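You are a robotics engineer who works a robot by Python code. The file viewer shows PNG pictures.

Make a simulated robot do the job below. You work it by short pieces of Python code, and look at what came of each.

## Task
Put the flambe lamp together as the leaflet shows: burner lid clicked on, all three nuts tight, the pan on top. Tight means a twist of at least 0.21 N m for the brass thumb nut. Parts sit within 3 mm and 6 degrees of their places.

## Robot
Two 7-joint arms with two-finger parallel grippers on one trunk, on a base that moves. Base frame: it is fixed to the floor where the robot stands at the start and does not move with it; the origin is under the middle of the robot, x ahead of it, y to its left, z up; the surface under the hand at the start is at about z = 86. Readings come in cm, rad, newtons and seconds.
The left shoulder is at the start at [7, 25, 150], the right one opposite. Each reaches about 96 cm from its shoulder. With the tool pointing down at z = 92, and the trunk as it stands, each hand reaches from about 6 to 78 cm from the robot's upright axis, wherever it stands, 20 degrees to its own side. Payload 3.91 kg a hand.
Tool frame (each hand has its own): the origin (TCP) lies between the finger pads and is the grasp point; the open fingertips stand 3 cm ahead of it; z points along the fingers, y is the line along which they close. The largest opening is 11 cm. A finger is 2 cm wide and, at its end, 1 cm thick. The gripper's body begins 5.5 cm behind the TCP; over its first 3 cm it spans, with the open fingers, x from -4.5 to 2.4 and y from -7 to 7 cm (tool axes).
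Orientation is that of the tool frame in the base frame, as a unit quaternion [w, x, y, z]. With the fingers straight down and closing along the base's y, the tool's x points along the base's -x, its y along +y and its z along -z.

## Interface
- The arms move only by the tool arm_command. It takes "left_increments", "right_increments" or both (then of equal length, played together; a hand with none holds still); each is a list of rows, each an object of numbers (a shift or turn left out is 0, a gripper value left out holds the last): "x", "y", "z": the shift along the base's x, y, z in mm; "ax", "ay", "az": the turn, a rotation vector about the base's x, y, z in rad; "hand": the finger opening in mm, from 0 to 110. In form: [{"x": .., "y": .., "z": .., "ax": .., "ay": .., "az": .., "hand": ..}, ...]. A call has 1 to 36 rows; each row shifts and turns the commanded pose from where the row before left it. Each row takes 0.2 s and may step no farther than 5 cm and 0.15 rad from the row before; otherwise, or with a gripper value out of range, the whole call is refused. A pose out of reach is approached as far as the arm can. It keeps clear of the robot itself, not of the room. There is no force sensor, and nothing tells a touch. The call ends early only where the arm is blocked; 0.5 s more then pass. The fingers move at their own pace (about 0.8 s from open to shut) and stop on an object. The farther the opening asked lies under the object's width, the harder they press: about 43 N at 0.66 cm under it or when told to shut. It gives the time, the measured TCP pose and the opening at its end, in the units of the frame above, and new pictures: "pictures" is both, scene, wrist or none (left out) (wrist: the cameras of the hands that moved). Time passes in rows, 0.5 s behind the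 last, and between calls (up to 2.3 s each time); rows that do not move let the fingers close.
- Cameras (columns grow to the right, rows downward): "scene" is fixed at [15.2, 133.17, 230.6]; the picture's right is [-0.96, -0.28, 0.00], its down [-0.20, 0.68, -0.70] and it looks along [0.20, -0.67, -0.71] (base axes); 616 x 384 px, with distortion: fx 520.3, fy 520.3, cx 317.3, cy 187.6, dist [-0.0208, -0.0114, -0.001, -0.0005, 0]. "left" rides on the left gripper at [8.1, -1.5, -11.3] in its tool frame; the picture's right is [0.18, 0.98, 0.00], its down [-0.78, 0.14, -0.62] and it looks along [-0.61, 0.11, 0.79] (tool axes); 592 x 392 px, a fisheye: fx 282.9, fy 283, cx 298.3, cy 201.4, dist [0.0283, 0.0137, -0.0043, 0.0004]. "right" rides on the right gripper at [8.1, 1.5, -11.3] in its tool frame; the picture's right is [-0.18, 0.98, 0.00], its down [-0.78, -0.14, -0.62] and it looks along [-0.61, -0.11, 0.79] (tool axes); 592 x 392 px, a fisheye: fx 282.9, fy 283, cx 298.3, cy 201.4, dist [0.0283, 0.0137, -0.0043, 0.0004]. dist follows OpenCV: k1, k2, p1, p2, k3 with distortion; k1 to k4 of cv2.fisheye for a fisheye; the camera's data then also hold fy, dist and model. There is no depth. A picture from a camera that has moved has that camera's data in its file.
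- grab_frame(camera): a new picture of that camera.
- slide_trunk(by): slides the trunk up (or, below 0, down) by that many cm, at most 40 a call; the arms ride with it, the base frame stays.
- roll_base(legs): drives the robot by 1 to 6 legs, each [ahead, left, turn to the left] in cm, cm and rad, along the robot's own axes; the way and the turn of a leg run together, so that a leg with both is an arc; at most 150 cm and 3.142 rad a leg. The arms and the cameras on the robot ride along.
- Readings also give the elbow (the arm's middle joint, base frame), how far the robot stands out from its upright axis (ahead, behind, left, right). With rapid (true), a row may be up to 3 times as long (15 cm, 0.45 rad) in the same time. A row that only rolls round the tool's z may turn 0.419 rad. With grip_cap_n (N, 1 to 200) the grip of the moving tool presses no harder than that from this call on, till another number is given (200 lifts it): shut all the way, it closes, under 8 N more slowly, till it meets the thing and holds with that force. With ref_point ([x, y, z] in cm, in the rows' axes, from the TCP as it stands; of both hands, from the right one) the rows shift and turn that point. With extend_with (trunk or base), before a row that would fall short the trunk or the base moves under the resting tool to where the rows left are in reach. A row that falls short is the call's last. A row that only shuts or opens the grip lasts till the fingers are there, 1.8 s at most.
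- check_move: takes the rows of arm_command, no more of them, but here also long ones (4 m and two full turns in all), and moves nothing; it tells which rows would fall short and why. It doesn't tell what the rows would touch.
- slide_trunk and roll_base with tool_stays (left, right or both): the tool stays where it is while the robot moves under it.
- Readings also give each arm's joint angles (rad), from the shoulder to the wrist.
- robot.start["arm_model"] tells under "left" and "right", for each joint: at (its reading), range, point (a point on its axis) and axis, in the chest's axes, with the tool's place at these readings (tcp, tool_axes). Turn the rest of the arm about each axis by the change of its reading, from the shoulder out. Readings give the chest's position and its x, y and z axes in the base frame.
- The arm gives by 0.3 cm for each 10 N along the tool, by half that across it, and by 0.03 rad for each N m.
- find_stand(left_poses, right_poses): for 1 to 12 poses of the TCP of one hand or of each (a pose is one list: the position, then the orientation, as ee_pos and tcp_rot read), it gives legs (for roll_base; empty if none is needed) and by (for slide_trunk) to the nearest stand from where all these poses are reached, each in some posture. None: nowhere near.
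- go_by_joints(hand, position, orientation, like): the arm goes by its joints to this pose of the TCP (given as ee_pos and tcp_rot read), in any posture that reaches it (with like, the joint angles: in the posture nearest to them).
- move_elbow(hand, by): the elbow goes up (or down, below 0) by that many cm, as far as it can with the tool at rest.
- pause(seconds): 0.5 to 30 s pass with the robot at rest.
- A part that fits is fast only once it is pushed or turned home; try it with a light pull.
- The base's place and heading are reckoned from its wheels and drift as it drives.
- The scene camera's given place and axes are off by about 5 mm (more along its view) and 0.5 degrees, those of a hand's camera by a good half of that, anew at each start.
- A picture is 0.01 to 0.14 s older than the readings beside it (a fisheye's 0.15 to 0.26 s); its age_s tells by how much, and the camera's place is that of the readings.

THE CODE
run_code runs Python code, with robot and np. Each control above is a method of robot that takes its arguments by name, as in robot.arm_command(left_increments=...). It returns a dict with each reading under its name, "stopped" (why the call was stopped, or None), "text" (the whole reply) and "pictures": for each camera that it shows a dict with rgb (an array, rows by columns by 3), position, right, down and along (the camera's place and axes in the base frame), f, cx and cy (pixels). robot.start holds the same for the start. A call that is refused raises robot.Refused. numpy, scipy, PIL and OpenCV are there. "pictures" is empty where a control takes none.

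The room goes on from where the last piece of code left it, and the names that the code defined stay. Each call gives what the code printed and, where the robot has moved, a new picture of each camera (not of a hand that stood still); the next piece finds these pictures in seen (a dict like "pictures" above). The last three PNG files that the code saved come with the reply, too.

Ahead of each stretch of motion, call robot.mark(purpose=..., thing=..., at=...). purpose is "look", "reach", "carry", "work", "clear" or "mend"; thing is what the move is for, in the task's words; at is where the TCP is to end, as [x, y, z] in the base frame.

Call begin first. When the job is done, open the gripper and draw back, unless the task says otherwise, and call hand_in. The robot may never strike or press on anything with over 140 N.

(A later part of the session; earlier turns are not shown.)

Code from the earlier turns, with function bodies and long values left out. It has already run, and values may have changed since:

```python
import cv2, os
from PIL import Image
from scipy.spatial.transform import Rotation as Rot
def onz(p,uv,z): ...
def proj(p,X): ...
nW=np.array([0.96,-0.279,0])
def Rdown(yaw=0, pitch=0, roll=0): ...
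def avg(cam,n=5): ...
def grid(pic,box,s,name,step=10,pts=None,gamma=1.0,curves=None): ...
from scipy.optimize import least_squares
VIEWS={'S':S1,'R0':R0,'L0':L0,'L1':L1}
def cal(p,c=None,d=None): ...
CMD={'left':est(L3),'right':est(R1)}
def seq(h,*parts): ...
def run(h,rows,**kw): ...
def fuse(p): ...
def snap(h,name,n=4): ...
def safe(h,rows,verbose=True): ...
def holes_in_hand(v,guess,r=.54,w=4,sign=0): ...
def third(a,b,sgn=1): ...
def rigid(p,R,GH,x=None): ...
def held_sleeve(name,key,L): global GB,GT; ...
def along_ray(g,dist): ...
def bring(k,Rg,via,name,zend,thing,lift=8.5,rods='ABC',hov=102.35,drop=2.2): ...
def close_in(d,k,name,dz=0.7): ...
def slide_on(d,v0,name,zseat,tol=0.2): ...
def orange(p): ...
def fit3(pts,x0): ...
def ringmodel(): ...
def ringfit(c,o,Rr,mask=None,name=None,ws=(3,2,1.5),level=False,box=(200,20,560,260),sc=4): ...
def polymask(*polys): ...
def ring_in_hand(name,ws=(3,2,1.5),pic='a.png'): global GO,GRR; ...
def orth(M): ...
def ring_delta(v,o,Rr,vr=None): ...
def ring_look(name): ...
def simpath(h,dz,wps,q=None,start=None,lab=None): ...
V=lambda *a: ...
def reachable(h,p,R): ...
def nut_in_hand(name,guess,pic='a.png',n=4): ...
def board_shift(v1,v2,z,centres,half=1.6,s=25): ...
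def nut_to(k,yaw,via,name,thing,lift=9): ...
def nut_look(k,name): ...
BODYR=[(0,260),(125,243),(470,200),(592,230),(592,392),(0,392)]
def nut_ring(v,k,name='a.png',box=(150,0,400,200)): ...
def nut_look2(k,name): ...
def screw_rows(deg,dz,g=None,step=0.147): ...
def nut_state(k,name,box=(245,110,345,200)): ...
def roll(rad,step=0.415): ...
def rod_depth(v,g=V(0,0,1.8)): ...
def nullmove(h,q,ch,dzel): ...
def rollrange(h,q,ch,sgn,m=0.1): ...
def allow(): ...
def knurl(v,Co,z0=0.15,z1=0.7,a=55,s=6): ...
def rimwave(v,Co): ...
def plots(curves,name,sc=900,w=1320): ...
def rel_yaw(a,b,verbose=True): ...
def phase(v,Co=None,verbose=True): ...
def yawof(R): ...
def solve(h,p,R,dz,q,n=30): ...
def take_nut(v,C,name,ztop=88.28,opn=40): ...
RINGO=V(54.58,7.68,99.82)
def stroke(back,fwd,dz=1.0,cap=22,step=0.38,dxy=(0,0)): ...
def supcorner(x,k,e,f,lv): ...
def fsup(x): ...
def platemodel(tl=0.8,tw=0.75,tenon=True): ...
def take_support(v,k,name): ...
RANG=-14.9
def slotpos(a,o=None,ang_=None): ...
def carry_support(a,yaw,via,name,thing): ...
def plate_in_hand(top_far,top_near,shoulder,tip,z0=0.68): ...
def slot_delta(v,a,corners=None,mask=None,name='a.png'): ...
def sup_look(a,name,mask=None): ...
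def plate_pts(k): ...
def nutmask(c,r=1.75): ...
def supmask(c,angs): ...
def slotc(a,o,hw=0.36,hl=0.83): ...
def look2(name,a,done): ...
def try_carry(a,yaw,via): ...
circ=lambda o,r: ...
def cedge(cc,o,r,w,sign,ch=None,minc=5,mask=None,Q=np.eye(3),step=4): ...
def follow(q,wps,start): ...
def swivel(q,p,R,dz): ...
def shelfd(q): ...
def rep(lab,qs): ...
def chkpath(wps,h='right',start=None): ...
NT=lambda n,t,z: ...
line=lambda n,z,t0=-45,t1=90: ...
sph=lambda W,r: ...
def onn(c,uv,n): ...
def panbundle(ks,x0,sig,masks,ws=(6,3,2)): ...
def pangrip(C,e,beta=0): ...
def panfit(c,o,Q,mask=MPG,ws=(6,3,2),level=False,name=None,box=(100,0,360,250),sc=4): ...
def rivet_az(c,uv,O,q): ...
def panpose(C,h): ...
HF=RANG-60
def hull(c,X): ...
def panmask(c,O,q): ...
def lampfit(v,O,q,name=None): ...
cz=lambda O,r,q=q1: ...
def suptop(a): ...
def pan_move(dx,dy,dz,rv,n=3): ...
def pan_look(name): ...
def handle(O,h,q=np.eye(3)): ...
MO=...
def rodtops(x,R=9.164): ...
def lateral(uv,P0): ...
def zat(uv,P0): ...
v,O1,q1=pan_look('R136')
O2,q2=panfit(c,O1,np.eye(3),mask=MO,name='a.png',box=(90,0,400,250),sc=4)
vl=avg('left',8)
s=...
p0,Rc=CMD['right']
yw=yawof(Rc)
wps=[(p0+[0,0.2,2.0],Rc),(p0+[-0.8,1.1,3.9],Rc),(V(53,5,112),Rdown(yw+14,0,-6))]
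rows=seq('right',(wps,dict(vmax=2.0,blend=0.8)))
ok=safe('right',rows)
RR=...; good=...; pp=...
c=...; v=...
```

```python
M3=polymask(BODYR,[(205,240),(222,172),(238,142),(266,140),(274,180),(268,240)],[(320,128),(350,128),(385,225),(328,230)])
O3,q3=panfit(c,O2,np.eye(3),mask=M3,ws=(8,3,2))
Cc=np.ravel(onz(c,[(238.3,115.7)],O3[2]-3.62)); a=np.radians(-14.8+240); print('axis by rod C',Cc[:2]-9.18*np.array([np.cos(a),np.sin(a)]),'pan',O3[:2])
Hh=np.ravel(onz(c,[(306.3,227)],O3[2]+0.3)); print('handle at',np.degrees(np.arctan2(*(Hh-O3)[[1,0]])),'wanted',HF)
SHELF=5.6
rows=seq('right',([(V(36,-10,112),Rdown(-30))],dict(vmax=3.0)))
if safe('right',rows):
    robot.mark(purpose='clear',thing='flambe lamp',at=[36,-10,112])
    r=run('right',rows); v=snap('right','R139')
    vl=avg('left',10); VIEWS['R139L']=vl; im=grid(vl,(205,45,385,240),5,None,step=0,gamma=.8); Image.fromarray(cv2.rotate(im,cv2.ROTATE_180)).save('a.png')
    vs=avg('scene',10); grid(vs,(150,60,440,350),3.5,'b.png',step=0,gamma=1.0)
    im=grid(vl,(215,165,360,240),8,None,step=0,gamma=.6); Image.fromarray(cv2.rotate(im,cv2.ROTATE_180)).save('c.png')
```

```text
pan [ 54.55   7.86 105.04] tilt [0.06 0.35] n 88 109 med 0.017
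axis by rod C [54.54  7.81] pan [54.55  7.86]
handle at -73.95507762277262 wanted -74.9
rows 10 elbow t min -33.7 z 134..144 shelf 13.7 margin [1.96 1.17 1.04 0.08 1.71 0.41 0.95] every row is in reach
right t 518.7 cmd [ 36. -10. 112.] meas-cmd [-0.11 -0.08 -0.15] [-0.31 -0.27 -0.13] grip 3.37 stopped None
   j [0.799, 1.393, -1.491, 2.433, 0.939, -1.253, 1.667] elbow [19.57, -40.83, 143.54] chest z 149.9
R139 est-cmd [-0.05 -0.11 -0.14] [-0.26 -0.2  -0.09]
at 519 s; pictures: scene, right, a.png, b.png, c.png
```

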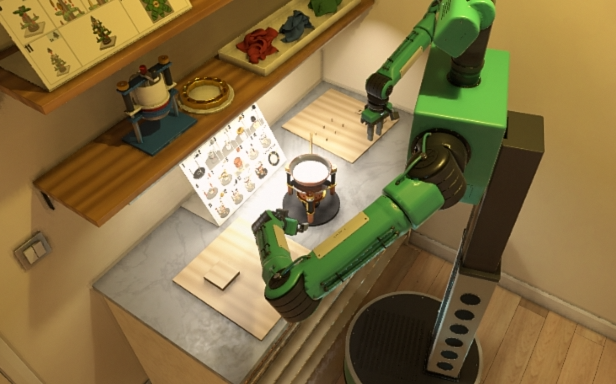

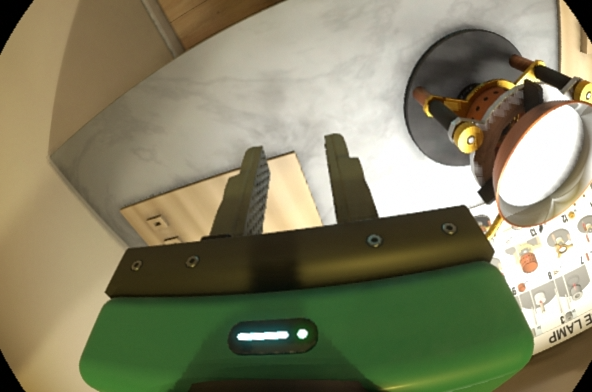

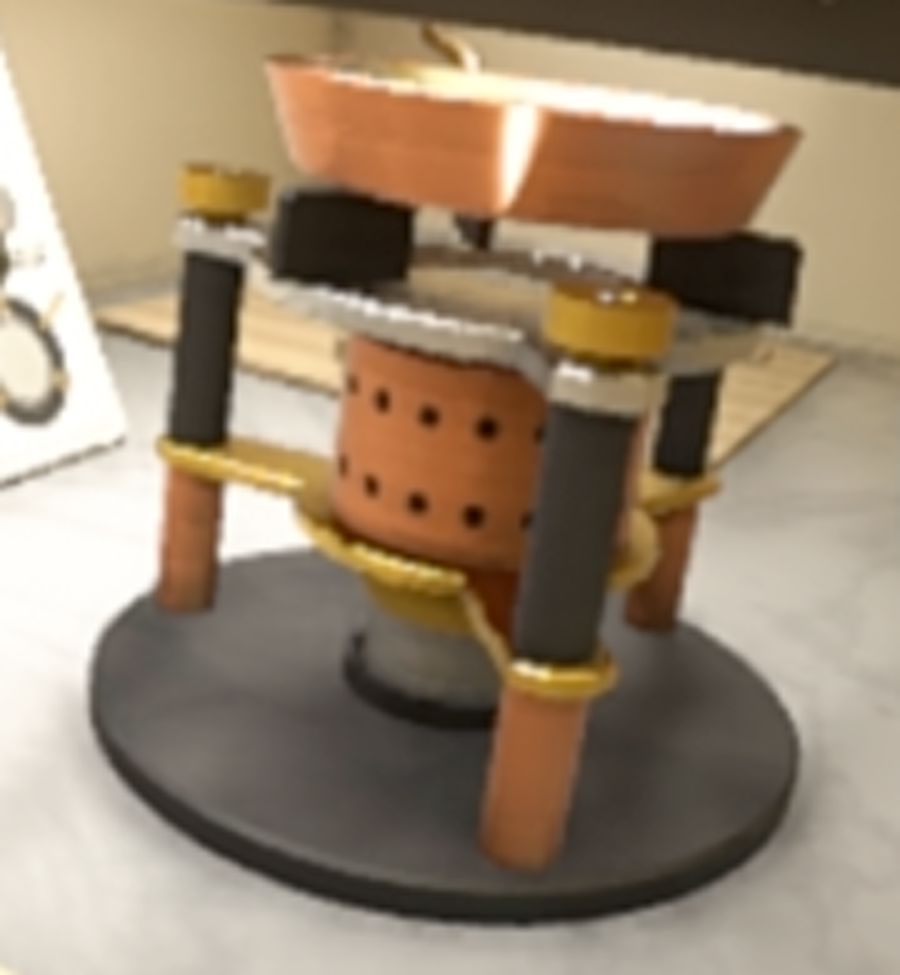

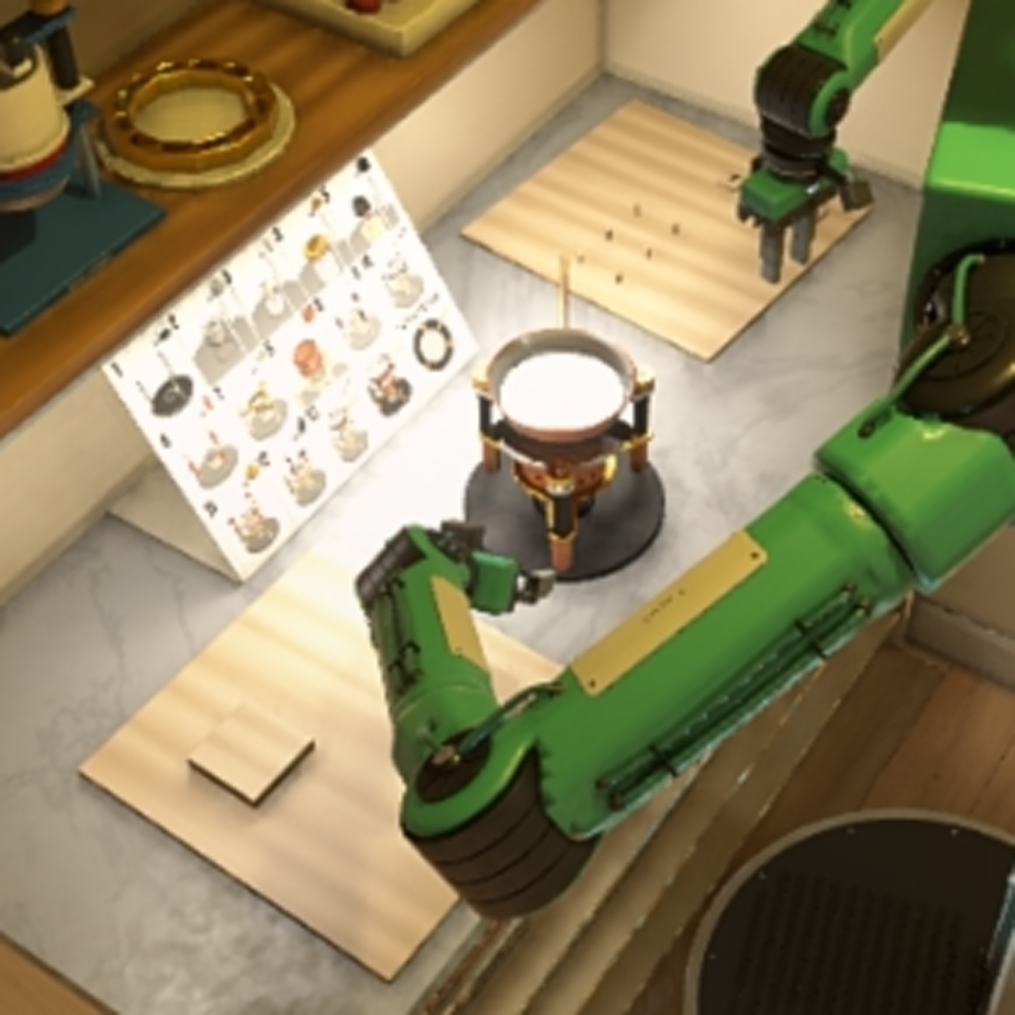

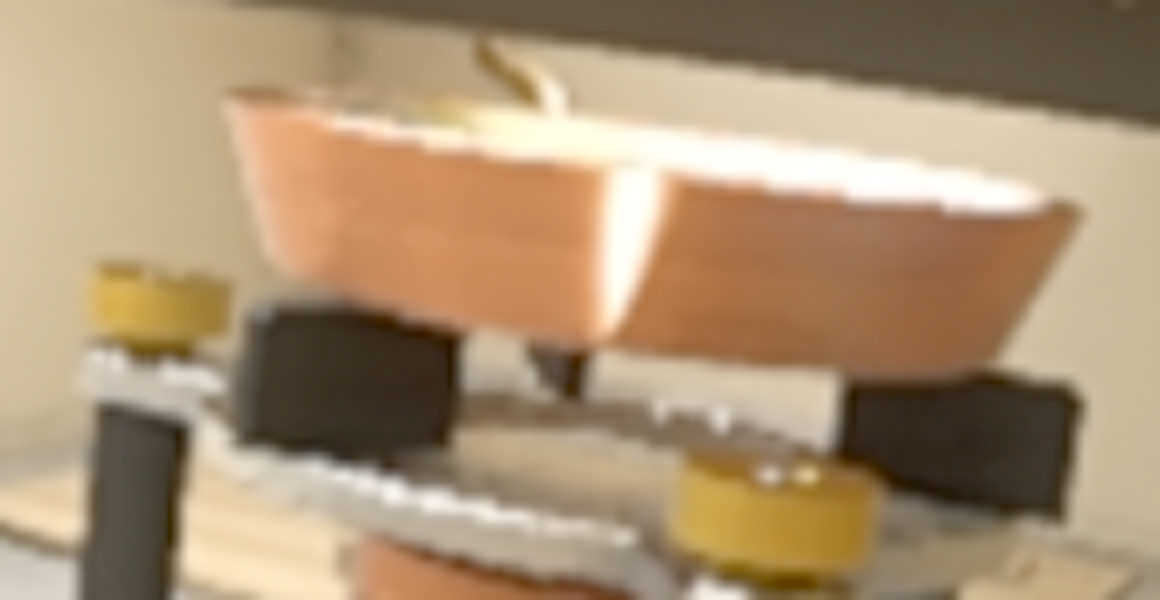

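```python
def supedges(a,o=RINGO):
    e=V(np.cos(np.radians(a)),np.sin(np.radians(a)),0); n=V(-e[1],e[0],0)
    return np.array([o+7.94*e+s*n+[0,0,z] for s in(-.24,.24) for z in np.linspace(0,2.1,5)]+[o+r*e+s*n+[0,0,2.35] for s in(-.24,.24) for r in np.linspace(6.4,7.67,3)])
v=fuse(avg('right',12)); c=cal(v); ims=[]
for cc,pic,a in ((c,v,RANG+180),(c,v,RANG+300),(cal(VIEWS['R137']),VIEWS['R137'],RANG+60)):
    U=proj(cc,supedges(a)); m=U.mean(0); ims.append(grid(pic,(int(m[0])-18,int(m[1])-22,int(m[0])+18,int(m[1])+22),12,None,step=0,gamma=.6,curves=[U]))
Image.fromarray(np.hstack(ims)).save('a.png')
Image.fromarray(np.hstack([grid(VIEWS[k],(275,178,335,212),10,None,step=0,gamma=.6) for k in('L33','R139L')])).save('b.png')
grid(v,(390,15,592,245),4.5,'c.png',step=0,gamma=.8)
```

```text
at 519 s; pictures: a.png, b.png, c.png
```

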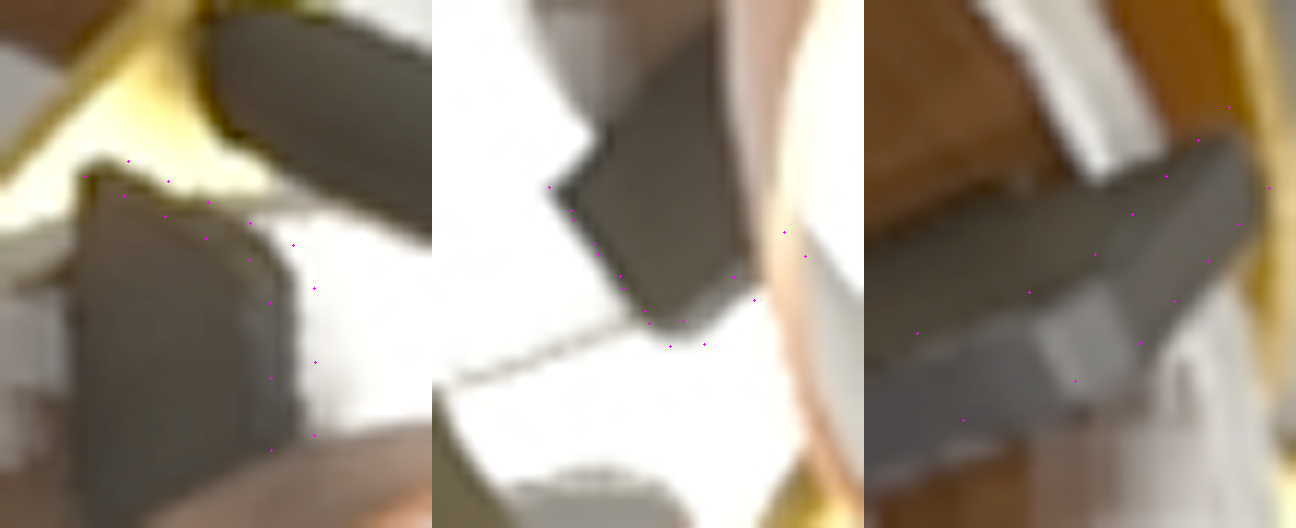

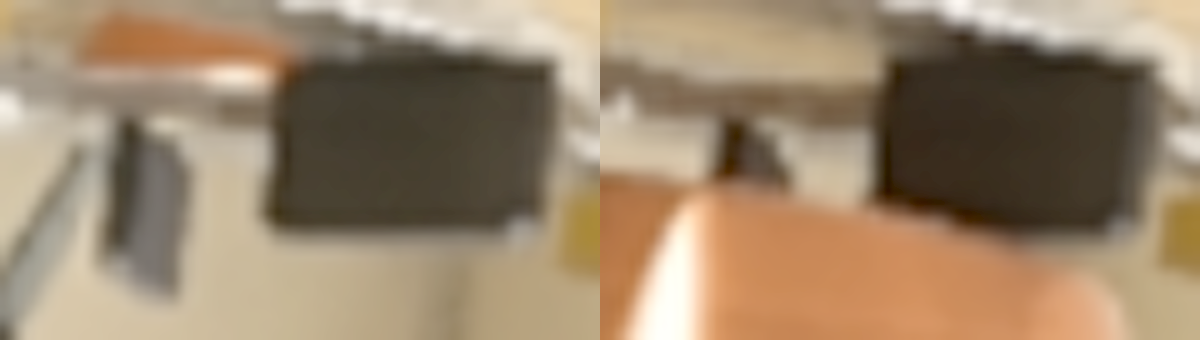

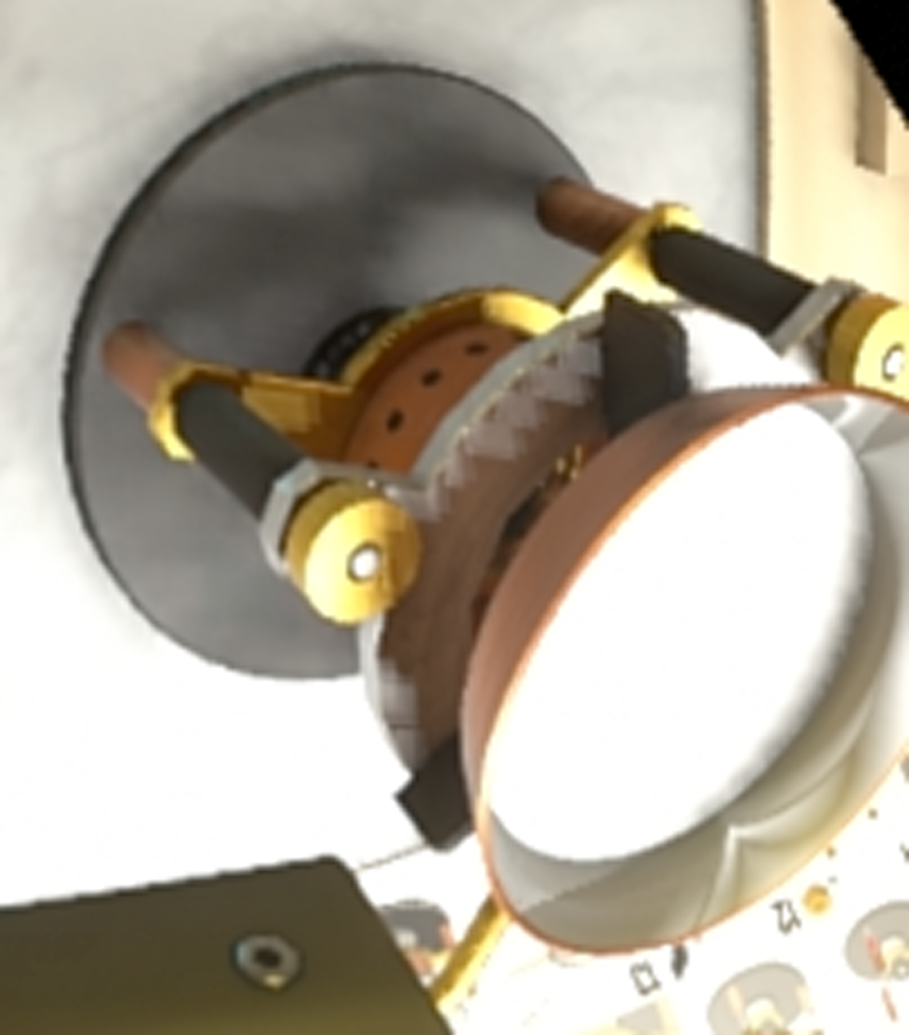

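Request:
hand_in()

```text
Handed in.
```

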